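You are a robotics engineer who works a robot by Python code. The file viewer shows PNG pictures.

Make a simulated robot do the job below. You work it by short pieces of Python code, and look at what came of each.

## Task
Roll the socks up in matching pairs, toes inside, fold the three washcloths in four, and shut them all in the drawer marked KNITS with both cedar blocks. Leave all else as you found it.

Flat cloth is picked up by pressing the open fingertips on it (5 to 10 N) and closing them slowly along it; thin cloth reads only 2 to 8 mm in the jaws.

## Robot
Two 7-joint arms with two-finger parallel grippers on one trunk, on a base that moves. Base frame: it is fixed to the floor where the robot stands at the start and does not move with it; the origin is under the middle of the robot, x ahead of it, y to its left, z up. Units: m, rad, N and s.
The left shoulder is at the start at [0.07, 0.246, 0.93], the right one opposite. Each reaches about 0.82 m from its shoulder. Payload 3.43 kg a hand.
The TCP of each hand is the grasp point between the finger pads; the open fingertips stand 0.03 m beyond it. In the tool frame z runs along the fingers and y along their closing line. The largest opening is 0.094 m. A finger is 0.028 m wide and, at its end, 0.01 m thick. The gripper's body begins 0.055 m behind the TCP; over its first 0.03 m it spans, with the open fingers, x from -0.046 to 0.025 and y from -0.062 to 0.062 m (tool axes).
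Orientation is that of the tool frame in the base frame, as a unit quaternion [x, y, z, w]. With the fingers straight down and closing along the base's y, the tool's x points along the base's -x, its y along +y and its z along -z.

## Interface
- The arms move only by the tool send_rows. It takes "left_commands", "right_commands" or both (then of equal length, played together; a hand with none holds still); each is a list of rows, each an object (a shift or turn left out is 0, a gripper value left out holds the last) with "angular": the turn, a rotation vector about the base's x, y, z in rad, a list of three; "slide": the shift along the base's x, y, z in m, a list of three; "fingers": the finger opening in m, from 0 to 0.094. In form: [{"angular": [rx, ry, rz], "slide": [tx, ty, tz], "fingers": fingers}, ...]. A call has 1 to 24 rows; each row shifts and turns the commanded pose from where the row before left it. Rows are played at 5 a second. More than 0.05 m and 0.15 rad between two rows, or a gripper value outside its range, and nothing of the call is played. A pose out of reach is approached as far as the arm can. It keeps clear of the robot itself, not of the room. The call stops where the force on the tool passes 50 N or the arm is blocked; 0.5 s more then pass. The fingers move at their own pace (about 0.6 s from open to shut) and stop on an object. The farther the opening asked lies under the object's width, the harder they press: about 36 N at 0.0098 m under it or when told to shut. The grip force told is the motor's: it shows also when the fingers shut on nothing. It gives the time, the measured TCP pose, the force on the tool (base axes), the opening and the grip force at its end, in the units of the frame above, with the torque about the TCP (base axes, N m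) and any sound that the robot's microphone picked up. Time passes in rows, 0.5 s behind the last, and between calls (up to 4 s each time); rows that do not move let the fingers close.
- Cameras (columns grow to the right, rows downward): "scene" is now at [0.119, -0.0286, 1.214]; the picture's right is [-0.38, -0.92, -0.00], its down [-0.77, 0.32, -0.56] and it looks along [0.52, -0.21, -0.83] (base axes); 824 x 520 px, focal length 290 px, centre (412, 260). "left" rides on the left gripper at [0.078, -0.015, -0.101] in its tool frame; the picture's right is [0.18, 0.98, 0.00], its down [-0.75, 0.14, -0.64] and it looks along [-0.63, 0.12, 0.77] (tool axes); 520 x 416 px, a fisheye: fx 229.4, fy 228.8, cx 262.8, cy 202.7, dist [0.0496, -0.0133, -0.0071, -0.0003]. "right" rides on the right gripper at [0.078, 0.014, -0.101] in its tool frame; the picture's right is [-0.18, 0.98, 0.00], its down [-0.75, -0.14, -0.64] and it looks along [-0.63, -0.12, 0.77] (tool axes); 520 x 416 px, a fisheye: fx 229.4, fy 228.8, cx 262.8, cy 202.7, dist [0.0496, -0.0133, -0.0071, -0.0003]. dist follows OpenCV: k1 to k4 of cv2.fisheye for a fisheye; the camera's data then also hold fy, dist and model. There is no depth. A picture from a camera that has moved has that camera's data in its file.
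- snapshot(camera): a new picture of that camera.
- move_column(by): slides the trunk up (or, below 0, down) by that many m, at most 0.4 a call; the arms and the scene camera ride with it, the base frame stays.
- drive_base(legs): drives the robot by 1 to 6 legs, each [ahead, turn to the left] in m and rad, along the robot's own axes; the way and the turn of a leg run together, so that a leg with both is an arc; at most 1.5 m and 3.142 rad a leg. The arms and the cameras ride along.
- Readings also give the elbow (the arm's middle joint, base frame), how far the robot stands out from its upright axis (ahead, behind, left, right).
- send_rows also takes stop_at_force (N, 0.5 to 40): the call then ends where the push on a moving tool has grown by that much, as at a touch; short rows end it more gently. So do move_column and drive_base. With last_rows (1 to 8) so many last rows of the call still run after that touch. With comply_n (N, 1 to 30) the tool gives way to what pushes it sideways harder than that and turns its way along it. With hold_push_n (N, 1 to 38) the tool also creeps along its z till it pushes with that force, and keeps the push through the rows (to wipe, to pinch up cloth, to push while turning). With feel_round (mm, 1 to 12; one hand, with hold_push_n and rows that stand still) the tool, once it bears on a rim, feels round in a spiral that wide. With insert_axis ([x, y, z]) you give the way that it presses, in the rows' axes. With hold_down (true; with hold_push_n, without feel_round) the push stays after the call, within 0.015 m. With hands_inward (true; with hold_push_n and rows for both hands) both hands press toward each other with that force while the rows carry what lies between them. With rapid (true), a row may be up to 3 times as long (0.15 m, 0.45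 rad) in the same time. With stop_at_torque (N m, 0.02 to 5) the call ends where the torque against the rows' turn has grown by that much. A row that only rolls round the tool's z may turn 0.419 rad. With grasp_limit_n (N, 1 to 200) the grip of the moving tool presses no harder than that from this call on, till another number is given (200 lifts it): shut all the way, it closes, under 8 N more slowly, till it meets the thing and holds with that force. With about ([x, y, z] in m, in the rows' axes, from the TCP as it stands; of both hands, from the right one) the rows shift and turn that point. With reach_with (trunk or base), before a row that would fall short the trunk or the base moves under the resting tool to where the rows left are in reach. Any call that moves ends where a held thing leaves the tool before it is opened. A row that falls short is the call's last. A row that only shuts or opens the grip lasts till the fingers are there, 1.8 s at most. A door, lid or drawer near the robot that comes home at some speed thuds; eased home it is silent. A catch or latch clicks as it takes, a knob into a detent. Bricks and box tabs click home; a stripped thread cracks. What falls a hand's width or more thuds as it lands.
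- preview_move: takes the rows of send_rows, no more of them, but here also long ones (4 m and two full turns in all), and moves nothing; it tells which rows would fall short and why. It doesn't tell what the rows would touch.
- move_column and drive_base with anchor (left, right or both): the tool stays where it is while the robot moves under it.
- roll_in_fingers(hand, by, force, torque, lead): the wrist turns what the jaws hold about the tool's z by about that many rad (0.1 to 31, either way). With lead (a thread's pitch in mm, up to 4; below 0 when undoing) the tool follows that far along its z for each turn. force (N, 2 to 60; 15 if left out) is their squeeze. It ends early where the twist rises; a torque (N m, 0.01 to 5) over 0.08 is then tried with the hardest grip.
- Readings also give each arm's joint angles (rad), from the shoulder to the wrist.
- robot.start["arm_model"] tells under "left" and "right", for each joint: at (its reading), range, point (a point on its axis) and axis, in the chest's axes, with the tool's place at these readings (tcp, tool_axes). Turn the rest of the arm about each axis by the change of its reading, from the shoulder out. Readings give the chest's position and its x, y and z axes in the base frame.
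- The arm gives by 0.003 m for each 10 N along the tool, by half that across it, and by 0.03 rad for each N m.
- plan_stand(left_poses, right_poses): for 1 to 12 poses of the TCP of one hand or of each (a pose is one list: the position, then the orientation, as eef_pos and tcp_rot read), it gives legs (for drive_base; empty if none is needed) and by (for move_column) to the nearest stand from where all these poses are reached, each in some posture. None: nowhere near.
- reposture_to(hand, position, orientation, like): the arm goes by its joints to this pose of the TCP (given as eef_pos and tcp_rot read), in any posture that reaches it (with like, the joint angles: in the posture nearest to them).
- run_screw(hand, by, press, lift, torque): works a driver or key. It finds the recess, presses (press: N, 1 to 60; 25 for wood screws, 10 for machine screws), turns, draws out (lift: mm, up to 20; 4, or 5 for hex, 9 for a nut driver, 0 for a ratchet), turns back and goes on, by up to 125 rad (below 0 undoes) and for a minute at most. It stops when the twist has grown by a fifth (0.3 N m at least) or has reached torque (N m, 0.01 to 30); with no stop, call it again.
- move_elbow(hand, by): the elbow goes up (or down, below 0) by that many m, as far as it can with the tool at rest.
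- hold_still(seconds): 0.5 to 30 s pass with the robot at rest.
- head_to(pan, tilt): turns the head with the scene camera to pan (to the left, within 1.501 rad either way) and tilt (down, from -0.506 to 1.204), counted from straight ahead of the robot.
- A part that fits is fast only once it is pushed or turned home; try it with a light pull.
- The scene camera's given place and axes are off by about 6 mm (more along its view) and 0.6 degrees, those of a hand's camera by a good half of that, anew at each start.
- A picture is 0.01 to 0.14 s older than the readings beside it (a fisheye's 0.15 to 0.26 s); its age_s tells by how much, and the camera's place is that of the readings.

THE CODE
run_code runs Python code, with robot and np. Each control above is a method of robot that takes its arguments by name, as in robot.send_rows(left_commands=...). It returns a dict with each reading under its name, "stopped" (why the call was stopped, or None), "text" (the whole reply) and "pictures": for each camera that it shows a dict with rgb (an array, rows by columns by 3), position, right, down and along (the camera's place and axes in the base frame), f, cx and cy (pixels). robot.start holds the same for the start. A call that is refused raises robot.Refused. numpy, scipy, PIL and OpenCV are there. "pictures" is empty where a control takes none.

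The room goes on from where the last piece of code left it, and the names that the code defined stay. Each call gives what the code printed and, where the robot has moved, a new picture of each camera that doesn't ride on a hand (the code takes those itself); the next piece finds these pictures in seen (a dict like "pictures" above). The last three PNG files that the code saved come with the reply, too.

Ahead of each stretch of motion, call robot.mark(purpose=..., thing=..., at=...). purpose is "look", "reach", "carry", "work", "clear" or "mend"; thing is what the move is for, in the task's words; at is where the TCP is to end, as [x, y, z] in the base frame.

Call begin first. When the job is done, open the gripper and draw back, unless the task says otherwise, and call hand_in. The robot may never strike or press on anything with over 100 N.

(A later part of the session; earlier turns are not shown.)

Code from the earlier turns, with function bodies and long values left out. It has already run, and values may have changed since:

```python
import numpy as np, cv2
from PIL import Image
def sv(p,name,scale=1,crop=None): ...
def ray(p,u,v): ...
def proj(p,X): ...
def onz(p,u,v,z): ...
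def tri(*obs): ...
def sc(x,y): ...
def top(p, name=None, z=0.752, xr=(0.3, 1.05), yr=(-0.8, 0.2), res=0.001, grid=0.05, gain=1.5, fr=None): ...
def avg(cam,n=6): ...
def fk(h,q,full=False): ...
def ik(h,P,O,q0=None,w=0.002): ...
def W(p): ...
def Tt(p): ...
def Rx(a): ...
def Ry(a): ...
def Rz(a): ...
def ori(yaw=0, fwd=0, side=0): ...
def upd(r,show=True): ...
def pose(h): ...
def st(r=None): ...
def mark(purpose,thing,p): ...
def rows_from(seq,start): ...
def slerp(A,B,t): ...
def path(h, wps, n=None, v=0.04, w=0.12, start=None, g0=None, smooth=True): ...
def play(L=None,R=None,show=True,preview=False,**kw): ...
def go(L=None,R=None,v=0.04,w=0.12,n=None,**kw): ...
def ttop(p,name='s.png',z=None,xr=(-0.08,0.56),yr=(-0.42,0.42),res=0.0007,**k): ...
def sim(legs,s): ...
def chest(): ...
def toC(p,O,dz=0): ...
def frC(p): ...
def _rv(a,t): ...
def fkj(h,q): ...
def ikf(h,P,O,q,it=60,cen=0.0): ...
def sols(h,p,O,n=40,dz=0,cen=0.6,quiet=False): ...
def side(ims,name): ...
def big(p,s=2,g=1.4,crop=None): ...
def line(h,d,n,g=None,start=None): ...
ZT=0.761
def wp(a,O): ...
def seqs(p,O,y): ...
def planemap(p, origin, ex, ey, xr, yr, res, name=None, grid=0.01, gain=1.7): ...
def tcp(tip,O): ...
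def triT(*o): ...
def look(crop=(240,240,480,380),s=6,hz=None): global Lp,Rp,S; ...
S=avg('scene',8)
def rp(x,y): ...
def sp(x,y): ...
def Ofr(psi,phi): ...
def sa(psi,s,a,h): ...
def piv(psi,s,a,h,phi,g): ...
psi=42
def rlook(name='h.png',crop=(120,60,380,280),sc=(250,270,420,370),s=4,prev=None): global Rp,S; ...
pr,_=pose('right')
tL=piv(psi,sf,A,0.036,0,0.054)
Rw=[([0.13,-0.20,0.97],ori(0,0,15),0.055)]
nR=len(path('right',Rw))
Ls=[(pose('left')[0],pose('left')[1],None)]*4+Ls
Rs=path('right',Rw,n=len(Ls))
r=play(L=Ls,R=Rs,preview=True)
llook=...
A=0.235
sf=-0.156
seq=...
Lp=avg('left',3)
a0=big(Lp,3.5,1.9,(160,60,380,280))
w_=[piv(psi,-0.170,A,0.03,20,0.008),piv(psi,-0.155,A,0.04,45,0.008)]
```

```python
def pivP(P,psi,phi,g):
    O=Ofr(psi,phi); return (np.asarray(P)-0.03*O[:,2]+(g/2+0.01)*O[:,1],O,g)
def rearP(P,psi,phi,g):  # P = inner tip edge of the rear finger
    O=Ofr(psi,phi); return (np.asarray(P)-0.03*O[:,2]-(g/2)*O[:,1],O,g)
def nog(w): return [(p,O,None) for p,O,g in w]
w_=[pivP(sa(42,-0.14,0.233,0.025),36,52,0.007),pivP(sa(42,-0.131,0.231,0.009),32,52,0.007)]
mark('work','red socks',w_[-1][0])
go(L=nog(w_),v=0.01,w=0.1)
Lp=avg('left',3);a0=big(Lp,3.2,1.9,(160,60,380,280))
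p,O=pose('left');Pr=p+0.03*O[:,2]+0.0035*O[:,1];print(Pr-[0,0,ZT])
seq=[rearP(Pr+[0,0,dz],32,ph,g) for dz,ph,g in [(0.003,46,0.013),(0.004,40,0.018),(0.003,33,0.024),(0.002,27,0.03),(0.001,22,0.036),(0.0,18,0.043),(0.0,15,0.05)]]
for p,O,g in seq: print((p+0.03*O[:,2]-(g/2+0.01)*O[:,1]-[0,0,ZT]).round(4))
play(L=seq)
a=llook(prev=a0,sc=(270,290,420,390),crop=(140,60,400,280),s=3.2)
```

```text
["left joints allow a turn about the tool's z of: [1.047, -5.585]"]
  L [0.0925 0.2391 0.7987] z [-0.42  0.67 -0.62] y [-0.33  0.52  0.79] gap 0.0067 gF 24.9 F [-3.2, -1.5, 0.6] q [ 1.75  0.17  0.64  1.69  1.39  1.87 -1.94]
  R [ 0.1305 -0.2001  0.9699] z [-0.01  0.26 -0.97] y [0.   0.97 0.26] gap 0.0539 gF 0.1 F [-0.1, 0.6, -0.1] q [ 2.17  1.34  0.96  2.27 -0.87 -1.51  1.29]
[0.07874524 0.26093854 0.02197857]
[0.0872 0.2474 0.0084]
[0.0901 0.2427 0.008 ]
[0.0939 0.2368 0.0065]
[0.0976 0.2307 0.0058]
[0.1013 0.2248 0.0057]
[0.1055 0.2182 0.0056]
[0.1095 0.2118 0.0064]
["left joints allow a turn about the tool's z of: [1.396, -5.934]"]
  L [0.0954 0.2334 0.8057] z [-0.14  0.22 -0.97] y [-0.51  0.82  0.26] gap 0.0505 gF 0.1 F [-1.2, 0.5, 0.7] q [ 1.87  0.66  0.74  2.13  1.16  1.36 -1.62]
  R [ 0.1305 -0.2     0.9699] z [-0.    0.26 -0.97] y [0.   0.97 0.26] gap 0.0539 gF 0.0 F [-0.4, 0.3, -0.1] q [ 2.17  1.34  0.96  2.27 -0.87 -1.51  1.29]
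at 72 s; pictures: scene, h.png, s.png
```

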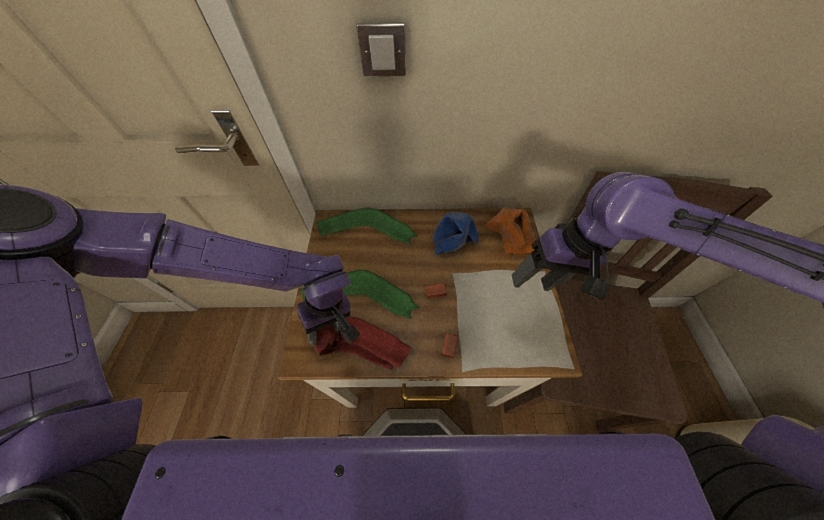

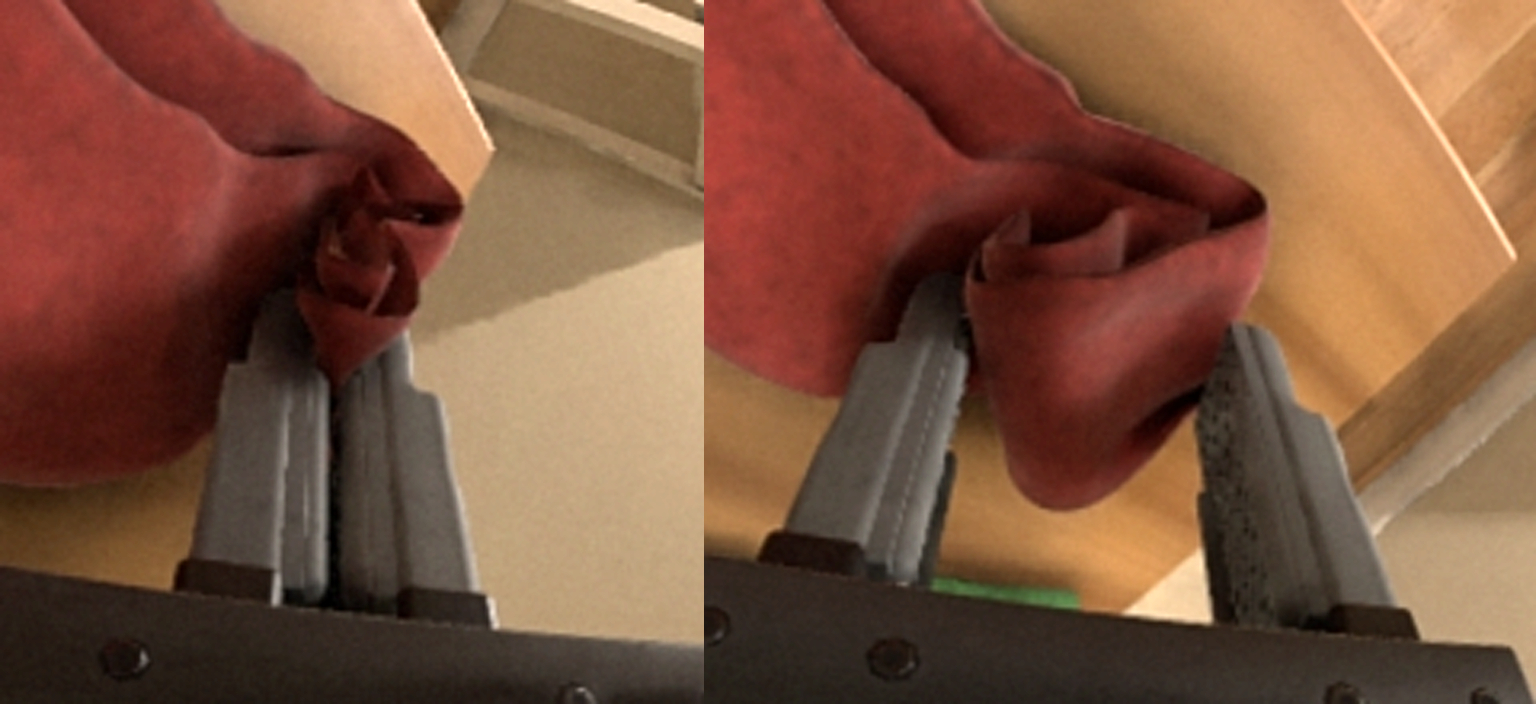

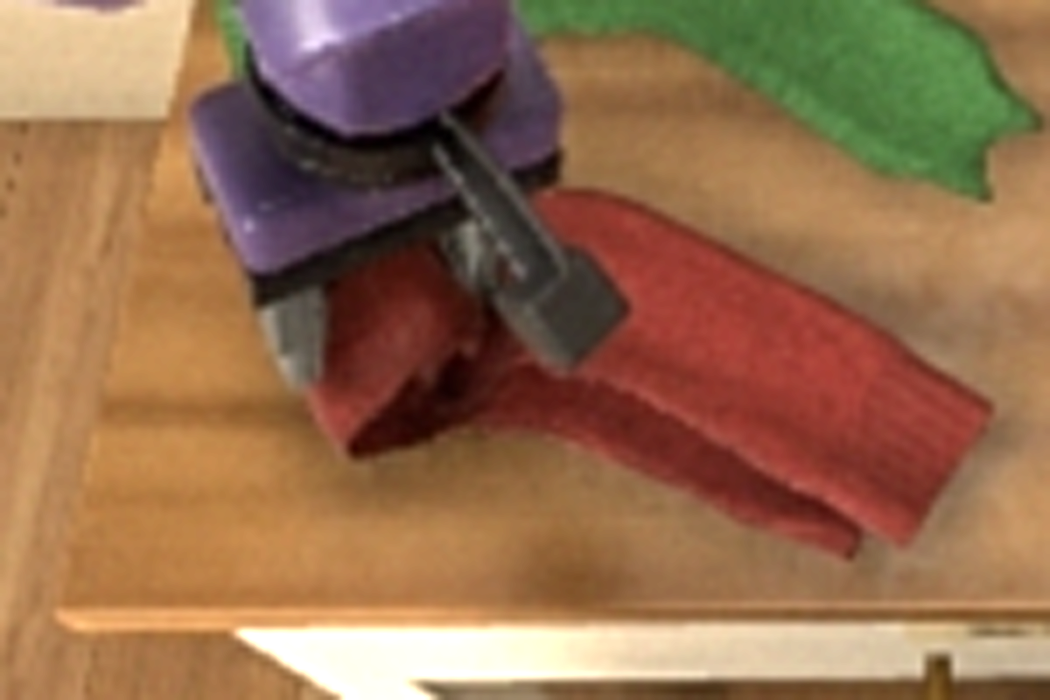

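```python
Lp=avg('left',8);S=avg('scene',8);Rp=avg('right',4)
Image.fromarray(big(Lp,7,2.3,(170,90,340,240))).save('h.png')
def samap(p,psi,s0,a0,h=0.012,name='f.png',sr=(-0.07,0.13),ar=(-0.09,0.07),res=0.0002,gain=1.9):
    return planemap(p,sa(psi,0,0,h),sa(psi,1,0,0)-sa(psi,0,0,0),sa(psi,0,0,0)-sa(psi,0,1,0),(s0+sr[0],s0+sr[1]),(-a0+ar[0],-a0+ar[1]),res,name,gain=gain)
def tosa(psi,P):
    c,s_=np.cos(np.radians(psi)),np.sin(np.radians(psi)); return np.array([s_*P[0]-c*P[1],c*P[0]+s_*P[1],P[2]-ZT])
print(tosa(32,Pr))
samap(Lp,32,-0.18,0.205);
ttop(S,'s.png',z=0.77,xr=(-0.02,0.22),yr=(0.0,0.35),res=0.0004,grid=0.02,gain=2.0);
```

```text
[-0.17955981  0.20505611  0.02197857]
at 72 s; pictures: h.png, f.png, s.png
```

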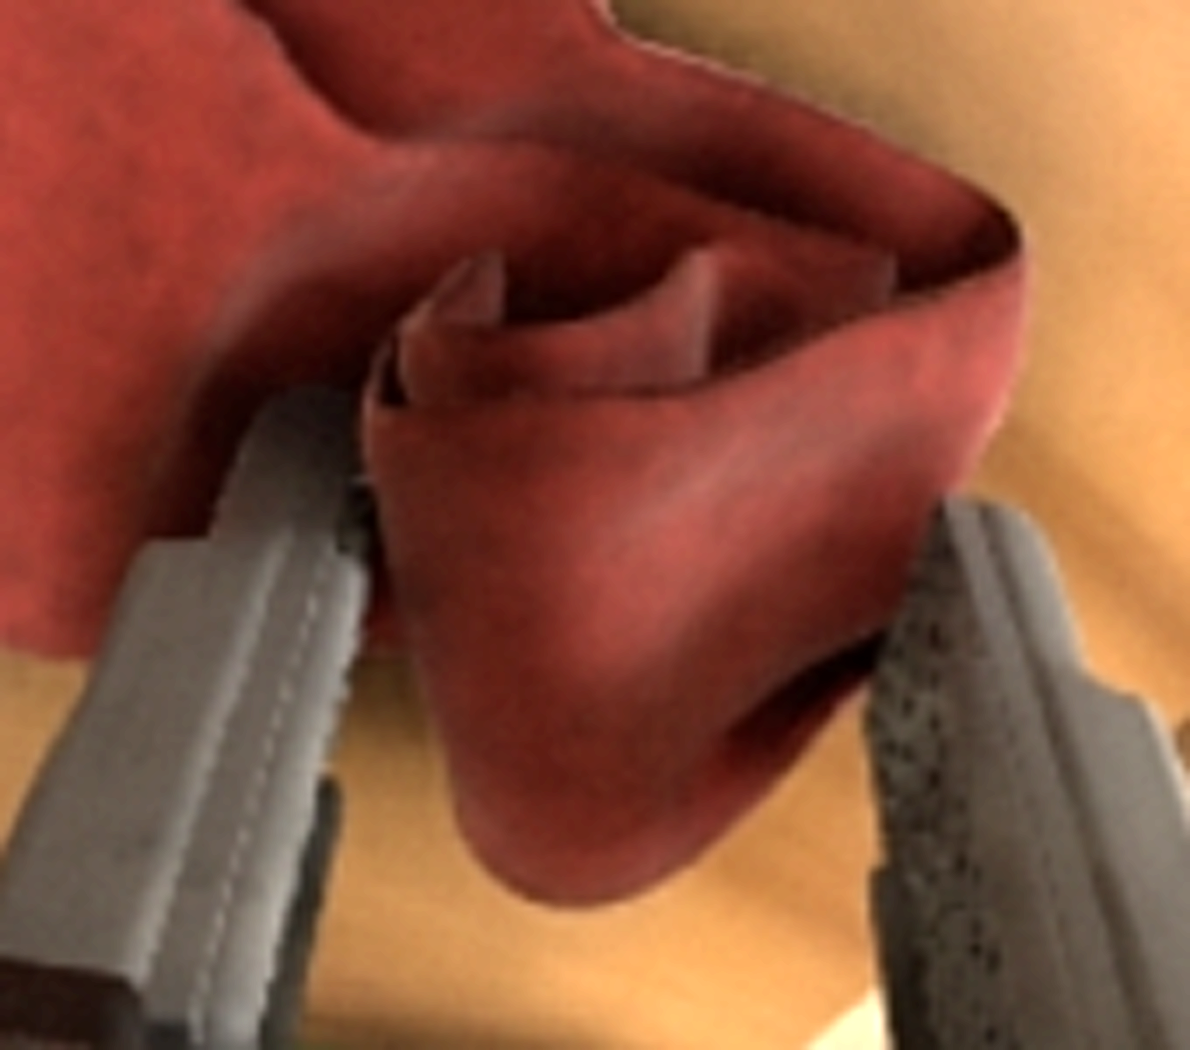

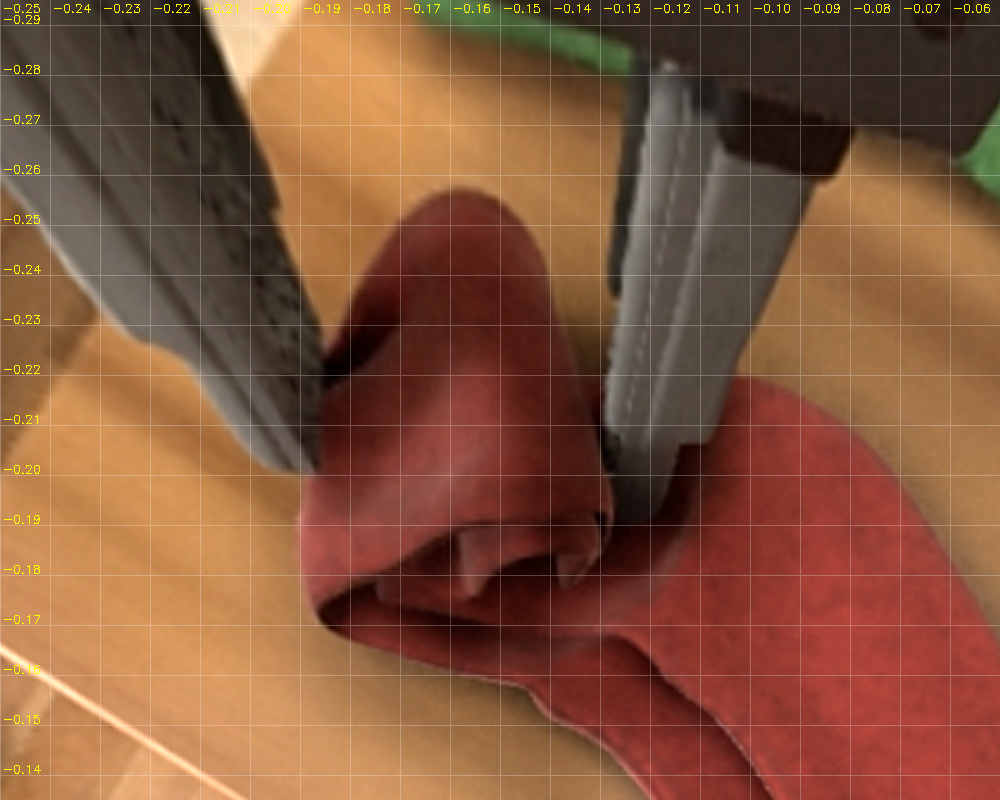

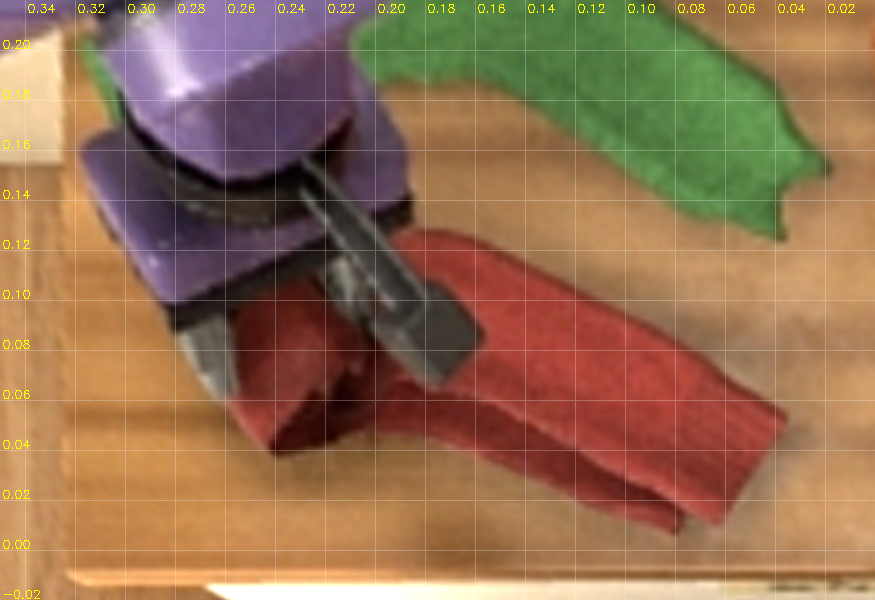

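```python
psi=31;A=0.203
seq=[piv(psi,s,A,h,ph,g) for s,h,ph,g in [(-0.122,0.012,10,0.058),(-0.123,0.013,3,0.062),(-0.125,0.013,-2,0.06),(-0.132,0.013,-3,0.05),(-0.140,0.013,-3,0.04),(-0.148,0.013,-2,0.03),(-0.155,0.013,0,0.02)]]
mark('work','red socks',seq[-1][0])
play(L=seq)
a0=llook(sc=(270,290,420,390),crop=(140,60,400,280),s=4)
```

```text
["left joints allow a turn about the tool's z of: [1.745, -4.887]"]
  L [0.0835 0.2547 0.8041] z [ 0. -0. -1.] y [-0.51  0.86 -0.  ] gap 0.02 gF 0.3 F [0.2, -0.3, 0.2] q [ 1.94  0.98  0.63  2.3   0.97  1.13 -1.59]
  R [ 0.1305 -0.2     0.9699] z [-0.01  0.26 -0.97] y [0.   0.97 0.26] gap 0.0539 gF 0.0 F [0.1, 0.5, 0.1] q [ 2.17  1.34  0.96  2.27 -0.87 -1.51  1.29]
at 74 s; pictures: scene, h.png, s.png
```

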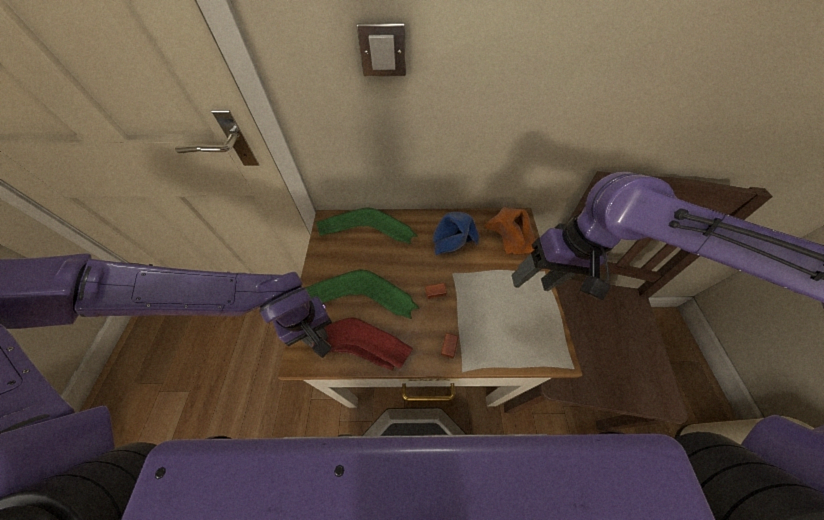

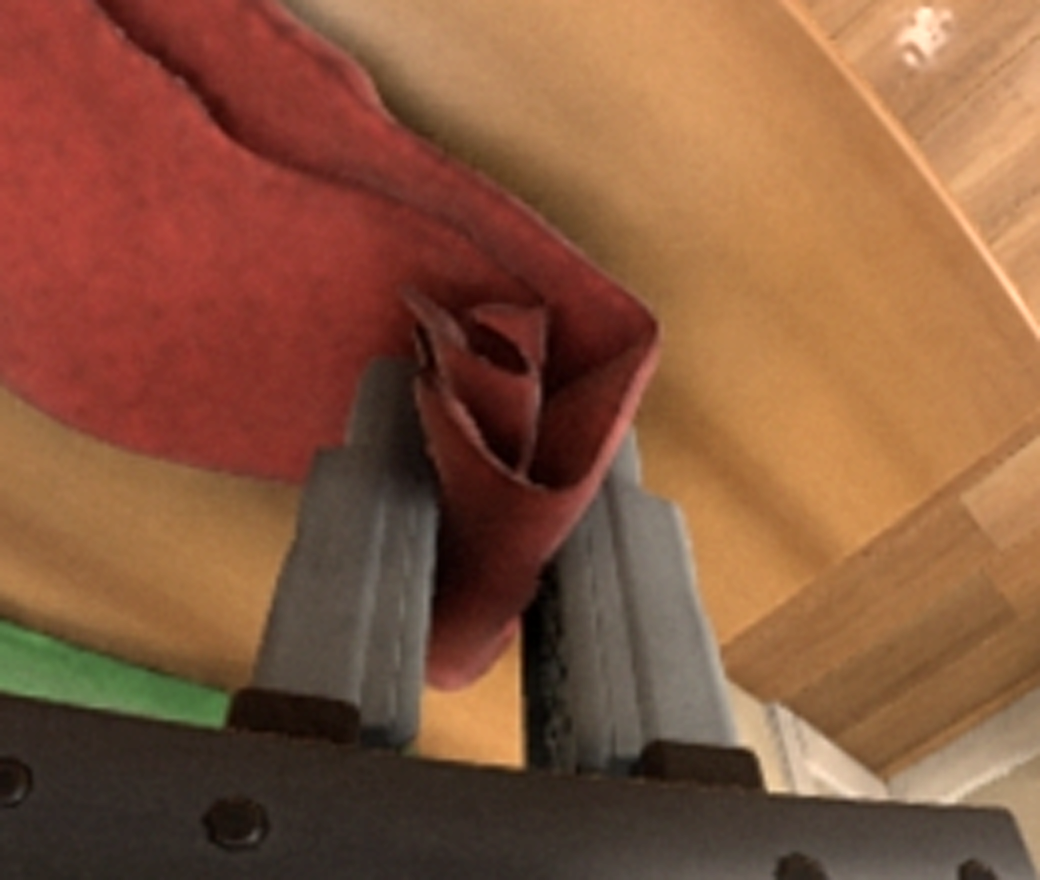

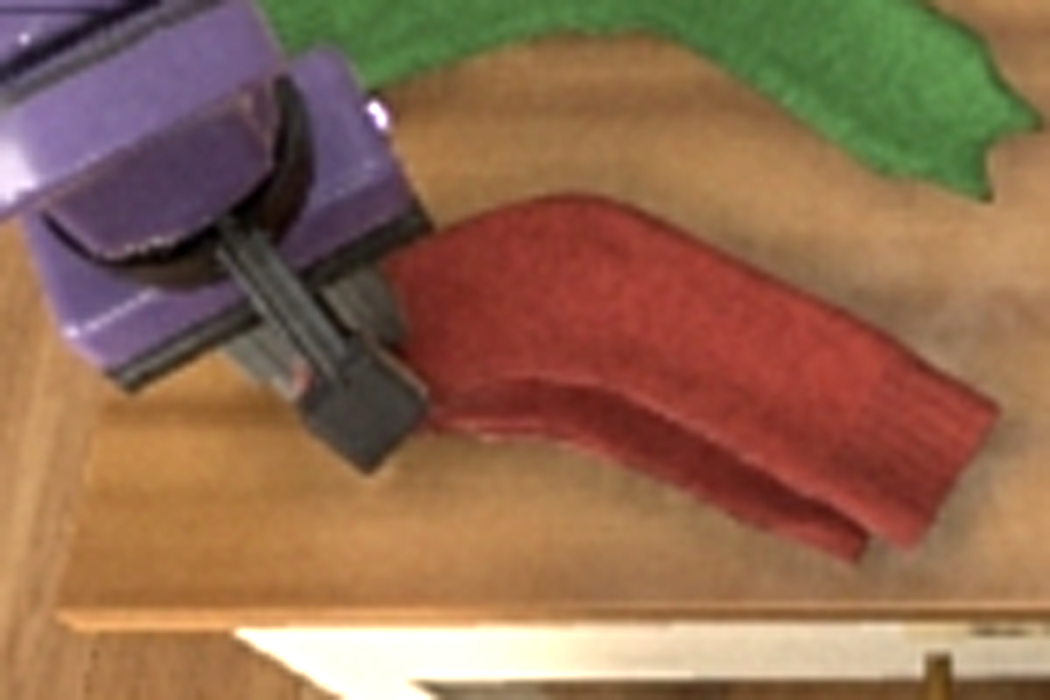

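```python
seq=[piv(psi,s,A,h,ph,g) for s,h,ph,g in [(-0.158,0.013,0,0.014),(-0.161,0.013,0,0.008),(-0.161,0.013,0,0.003)]]
mark('work','red socks',sa(31,-0.14,0.2,0.04))
play(L=seq,show=False)
w_=[pivP(sa(31,-0.156,0.203,0.03),26,18,0.007),pivP(sa(31,-0.140,0.202,0.028),18,40,0.007),pivP(sa(31,-0.132,0.2,0.014),14,45,0.007)]
go(L=nog(w_),v=0.01,w=0.1)
a0=llook(sc=(270,290,420,390),crop=(140,60,400,280),s=4)
```

```text
["left joints allow a turn about the tool's z of: [1.047, -5.76]"]
  L [0.1063 0.2053 0.8055] z [-0.17  0.68 -0.71] y [-0.17  0.69  0.7 ] gap 0.0087 gF 20.1 F [-2.7, -1.2, 1.7] q [ 1.82  0.09  0.68  1.79  1.3   1.75 -1.98]
  R [ 0.1305 -0.2     0.9699] z [-0.01  0.26 -0.97] y [0.   0.97 0.26] gap 0.0539 gF 0.1 F [0.0, 0.7, 0.2] q [ 2.17  1.34  0.96  2.27 -0.87 -1.51  1.29]
at 78 s; pictures: scene, h.png, s.png
```

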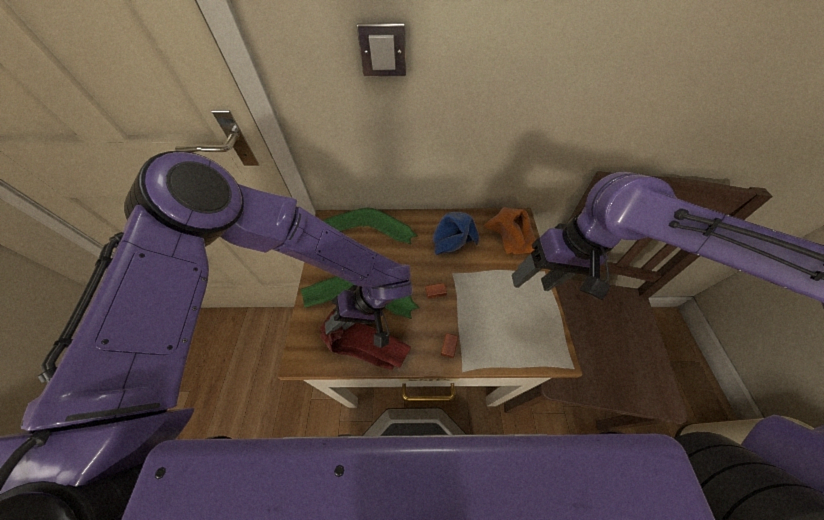

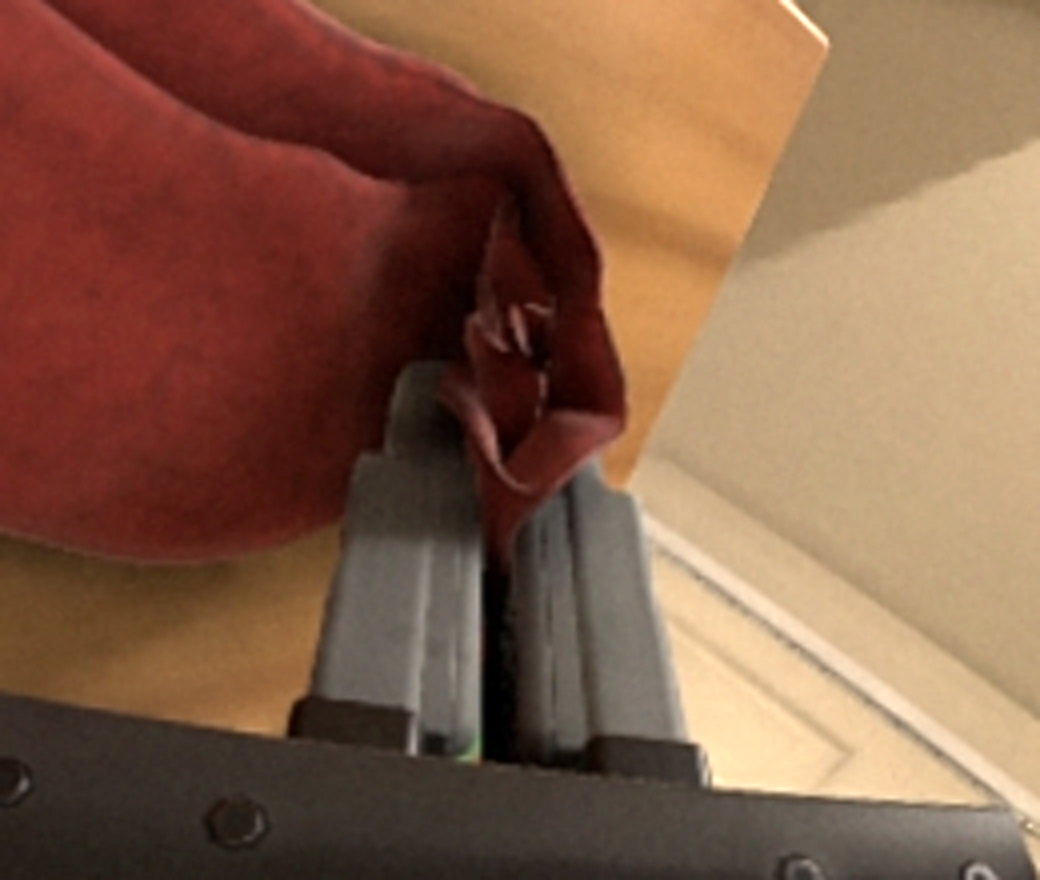

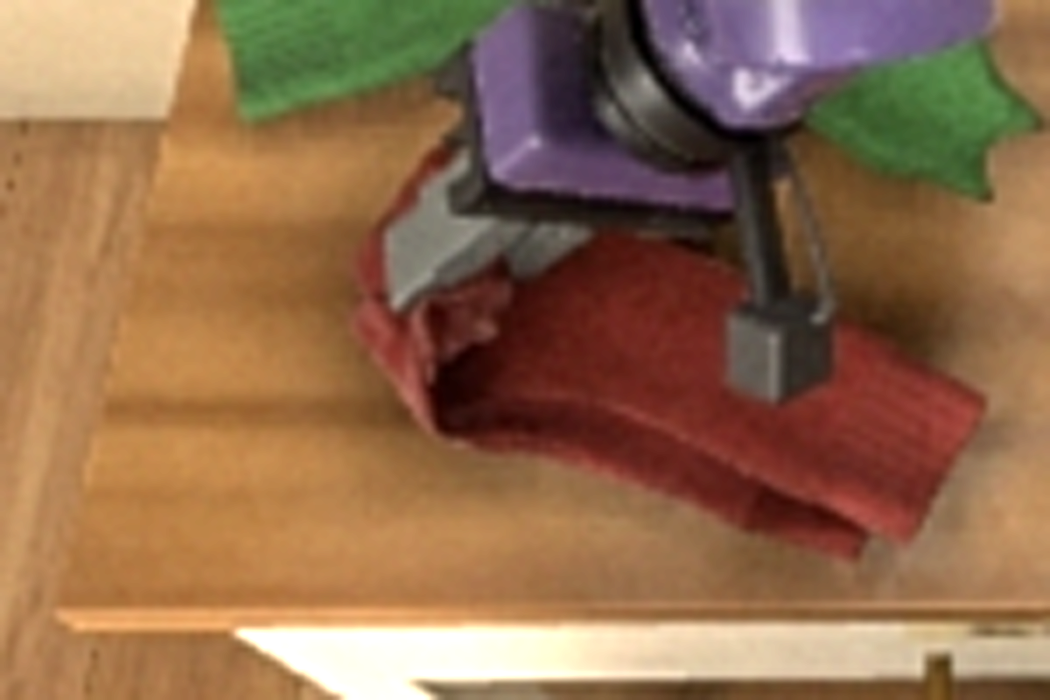

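```python
psi=14
p,O=pose('left');Pr=p+0.03*O[:,2]+0.0043*O[:,1];s0,a0_,h0=tosa(psi,Pr);print(s0,a0_,h0)
seq=[rearP(sa(psi,s0+ds,a0_,h),psi,ph,g) for ds,h,ph,g in [(0.001,0.029,39,0.016),(0.003,0.029,31,0.022),(0.006,0.028,23,0.03),(0.010,0.026,16,0.04),(0.014,0.024,11,0.05),(0.018,0.022,8,0.056)]]
mark('work','red socks',seq[-1][0])
play(L=seq)
a0=llook(sc=(270,290,420,390),crop=(140,60,400,280),s=4)
```

```text
-0.1976108721584516 0.15265627120781555 0.026194593274326383
["left joints allow a turn about the tool's z of: [1.222, -6.283]"]
  L [0.1129 0.1802 0.8092] z [-0.03  0.14 -0.99] y [-0.24  0.96  0.14] gap 0.0557 gF 0.1 F [-1.3, 0.1, 0.5] q [ 1.84  0.57  0.82  2.1   1.13  1.27 -1.78]
  R [ 0.1305 -0.2     0.9699] z [-0.    0.26 -0.97] y [0.   0.97 0.26] gap 0.0539 gF 0.0 F [-0.1, 0.1, 0.1] q [ 2.17  1.34  0.96  2.27 -0.87 -1.51  1.29]
at 79 s; pictures: scene, h.png, s.png
```

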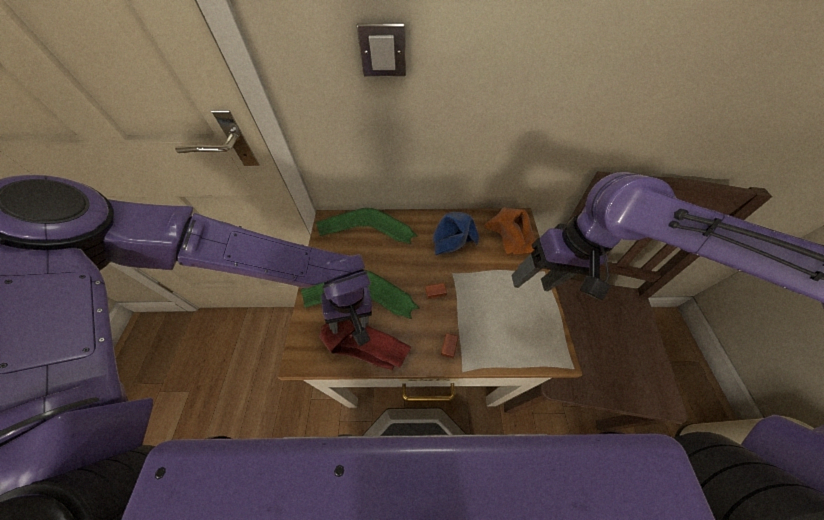

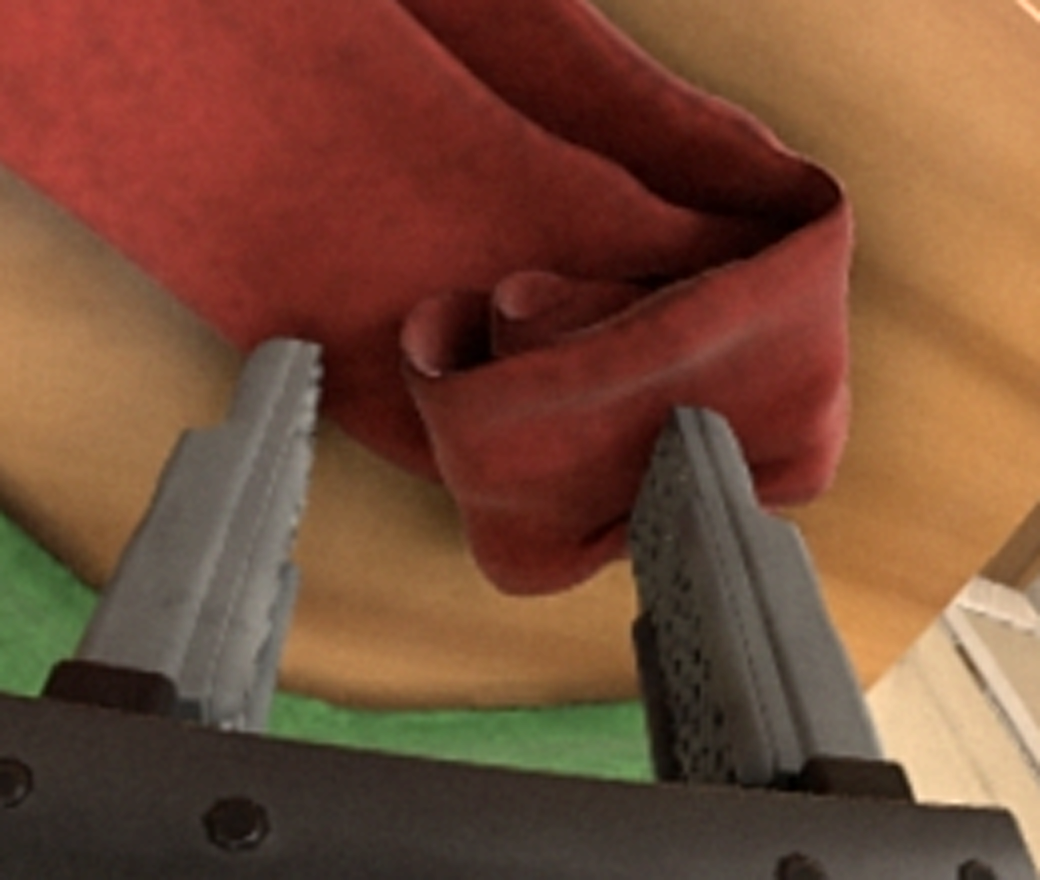

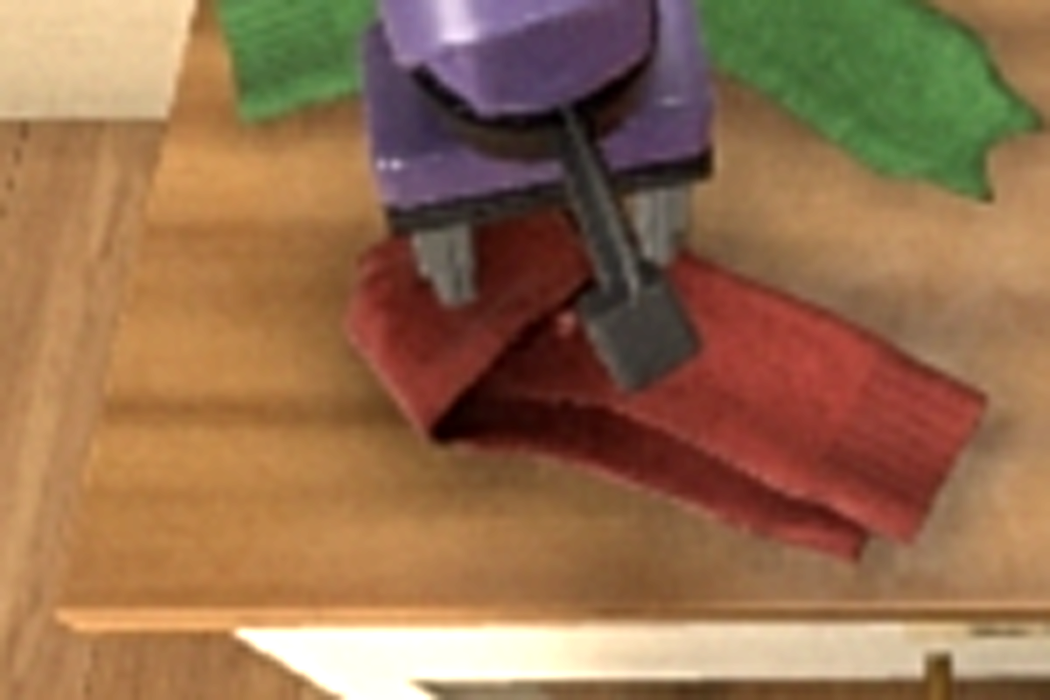

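```python
Lp=avg('left',8);S=avg('scene',8)
ttop(Lp,'f.png',z=0.777,xr=(-0.01,0.2),yr=(0.06,0.3),res=0.00025,grid=0.01,gain=1.9)
ttop(S,'s.png',z=0.777,xr=(-0.01,0.2),yr=(0.02,0.3),res=0.00025,grid=0.01,gain=2.0)
Image.fromarray(big(Lp,8,2.4,(220,90,370,220))).save('h.png')
```

```text
at 79 s; pictures: f.png, s.png, h.png
```

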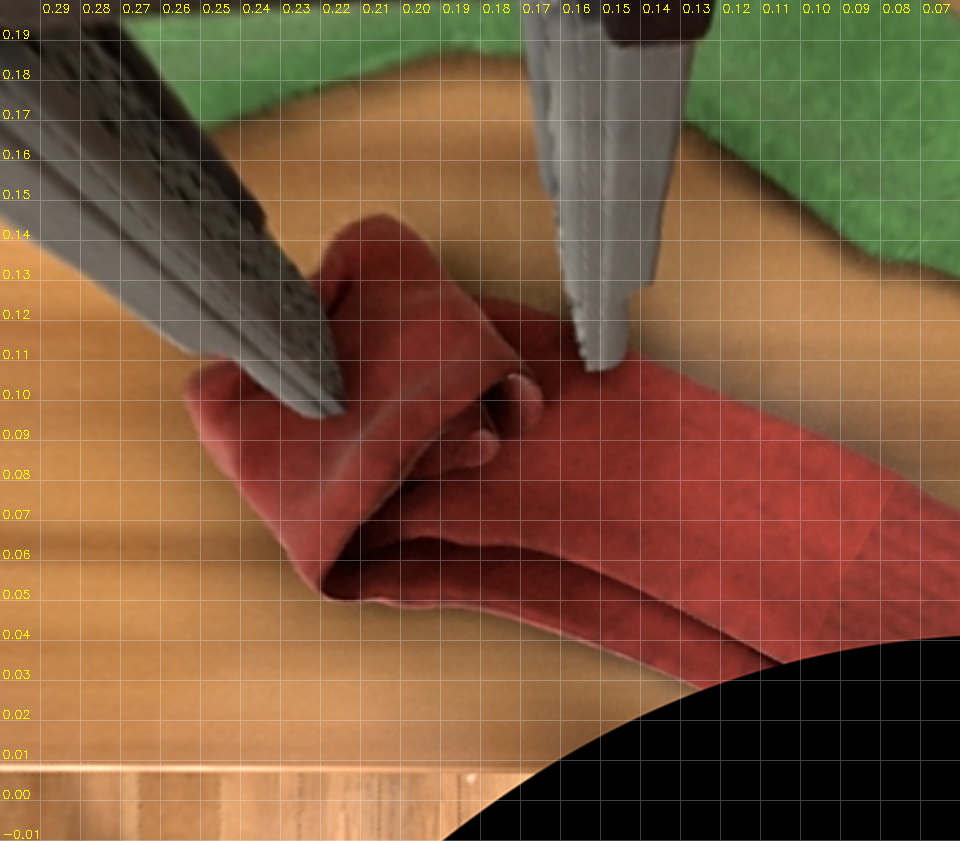

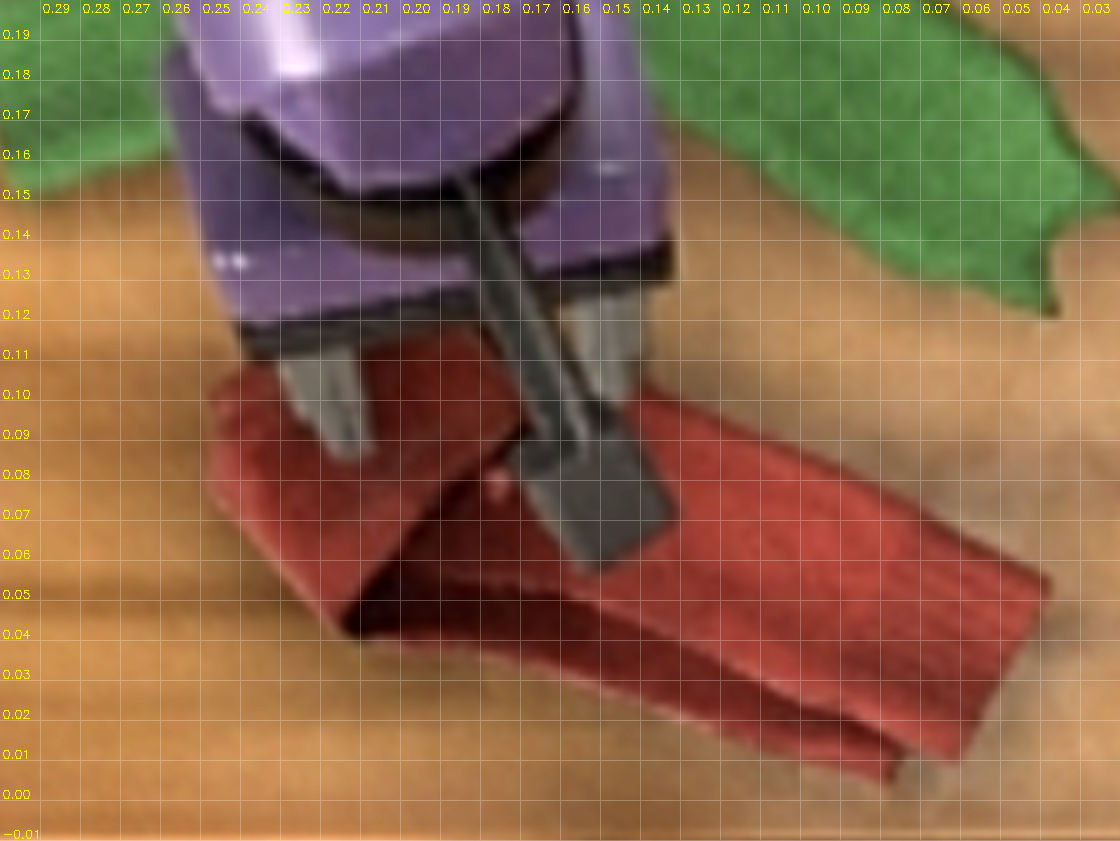

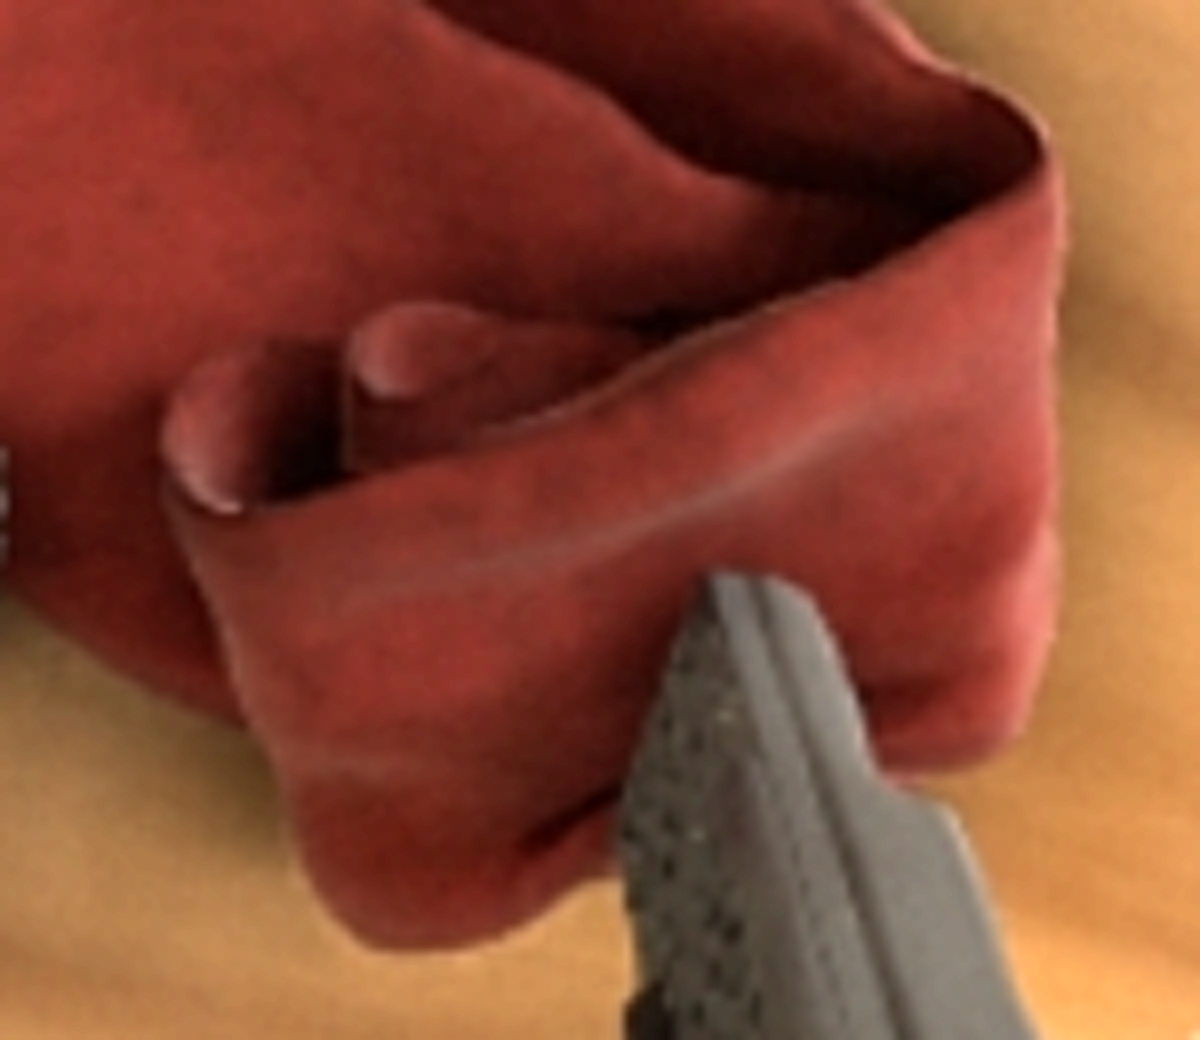

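```python
psi=33;A=0.195
w_=[piv(psi,-0.073,A+0.004,0.03,5,0.062),piv(psi,-0.069,A,0.032,0,0.084),piv(psi,-0.069,A,0.016,-4,0.084)]
mark('reach','red socks',w_[-1][0])
go(L=w_,v=0.012,show=False)
Lp=avg('left',3);a0=big(Lp,3.3,1.9,(140,60,400,280))
seq=[piv(ps,s,A,h,ph,g) for ps,s,h,ph,g in [(33,-0.076,0.015,-4,0.075),(33,-0.083,0.014,-4,0.066),(33,-0.090,0.013,-4,0.058),(33,-0.097,0.012,-3,0.05),(33,-0.104,0.011,-2,0.042),(33,-0.110,0.011,0,0.034)]]
mark('work','red socks',seq[-1][0])
play(L=seq)
a=llook(prev=a0,sc=(270,290,420,390),crop=(140,60,400,280),s=3.3)
```

```text
["left joints allow a turn about the tool's z of: [1.745, -5.411]"]
  L [0.0897 0.2204 0.802 ] z [ 0.01 -0.   -1.  ] y [-0.54  0.84 -0.01] gap 0.0339 gF 0.1 F [-0.2, -0.2, 0.6] q [ 1.85  0.86  0.74  2.26  0.97  1.15 -1.47]
  R [ 0.1306 -0.2002  0.9698] z [-0.    0.26 -0.97] y [0.   0.97 0.26] gap 0.0539 gF 0.0 F [-0.3, 0.9, -0.2] q [ 2.17  1.34  0.96  2.27 -0.87 -1.51  1.29]
at 83 s; pictures: scene, h.png, s.png
```

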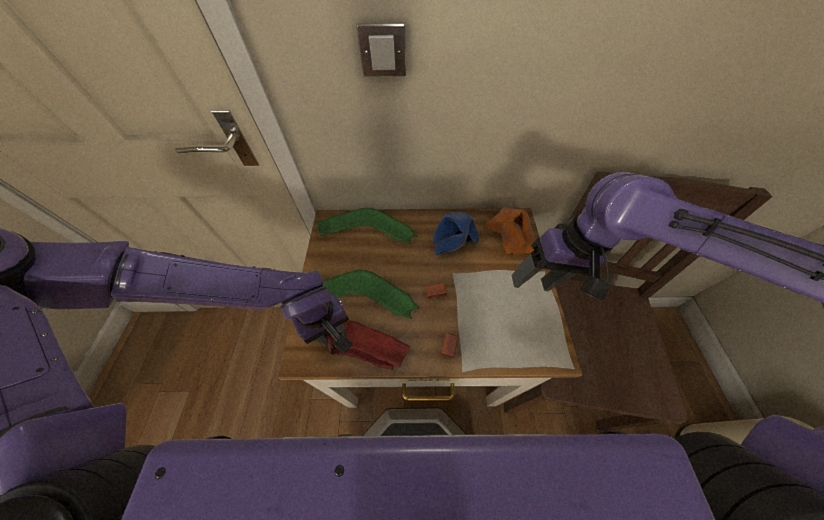

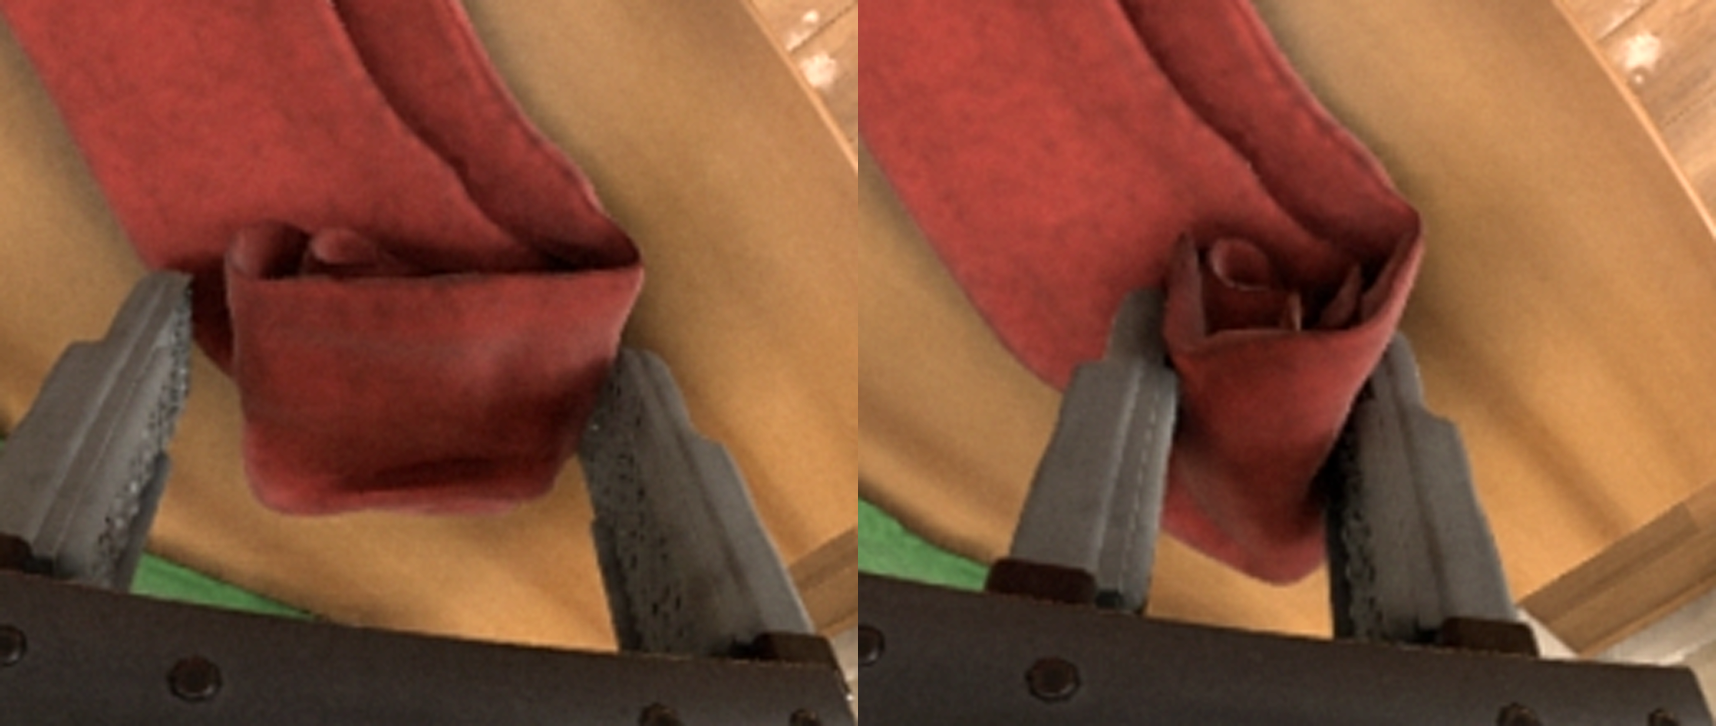

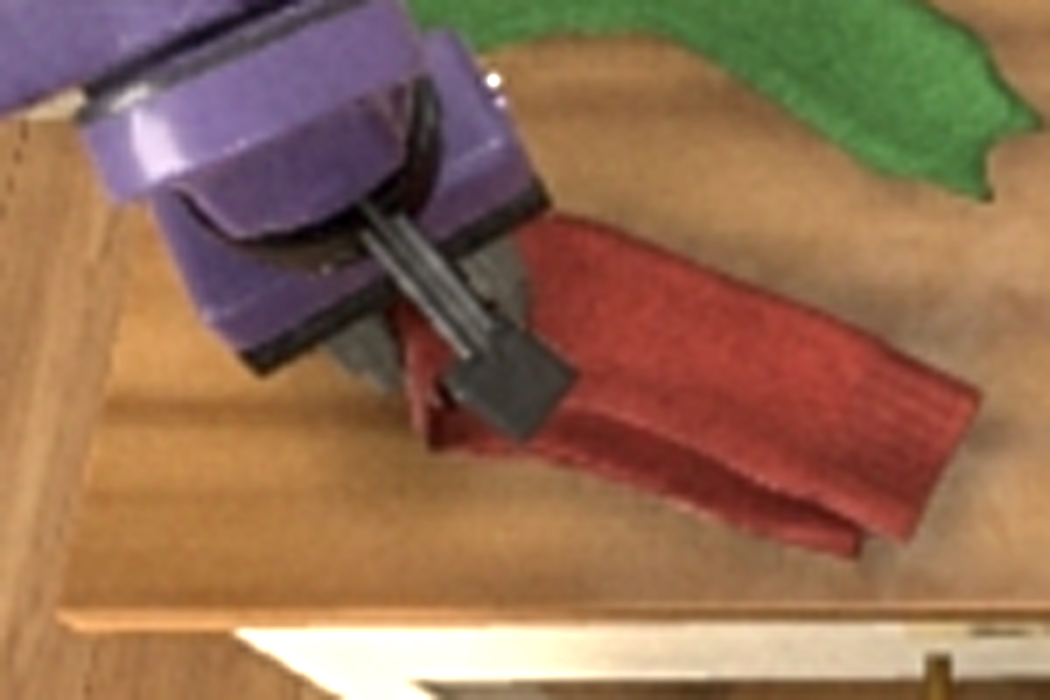

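```python
Lp=avg('left',12)
im=big(Lp,12,1.0,(215,105,325,205)).astype(float); im=255*np.clip(im/110,0,1)**0.7
Image.fromarray(im.astype(np.uint8)).save('h.png')
def endview(p,name='h.png',crop=(200,95,340,215),s=8,n=None):
    im=big(p,s,1.0,crop).astype(float); im=255*np.clip(im/np.percentile(im,98),0,1)**0.7
    if name: Image.fromarray(im.astype(np.uint8)).save(name)
    return im.astype(np.uint8)
```

```text
at 83 s; pictures: h.png
```

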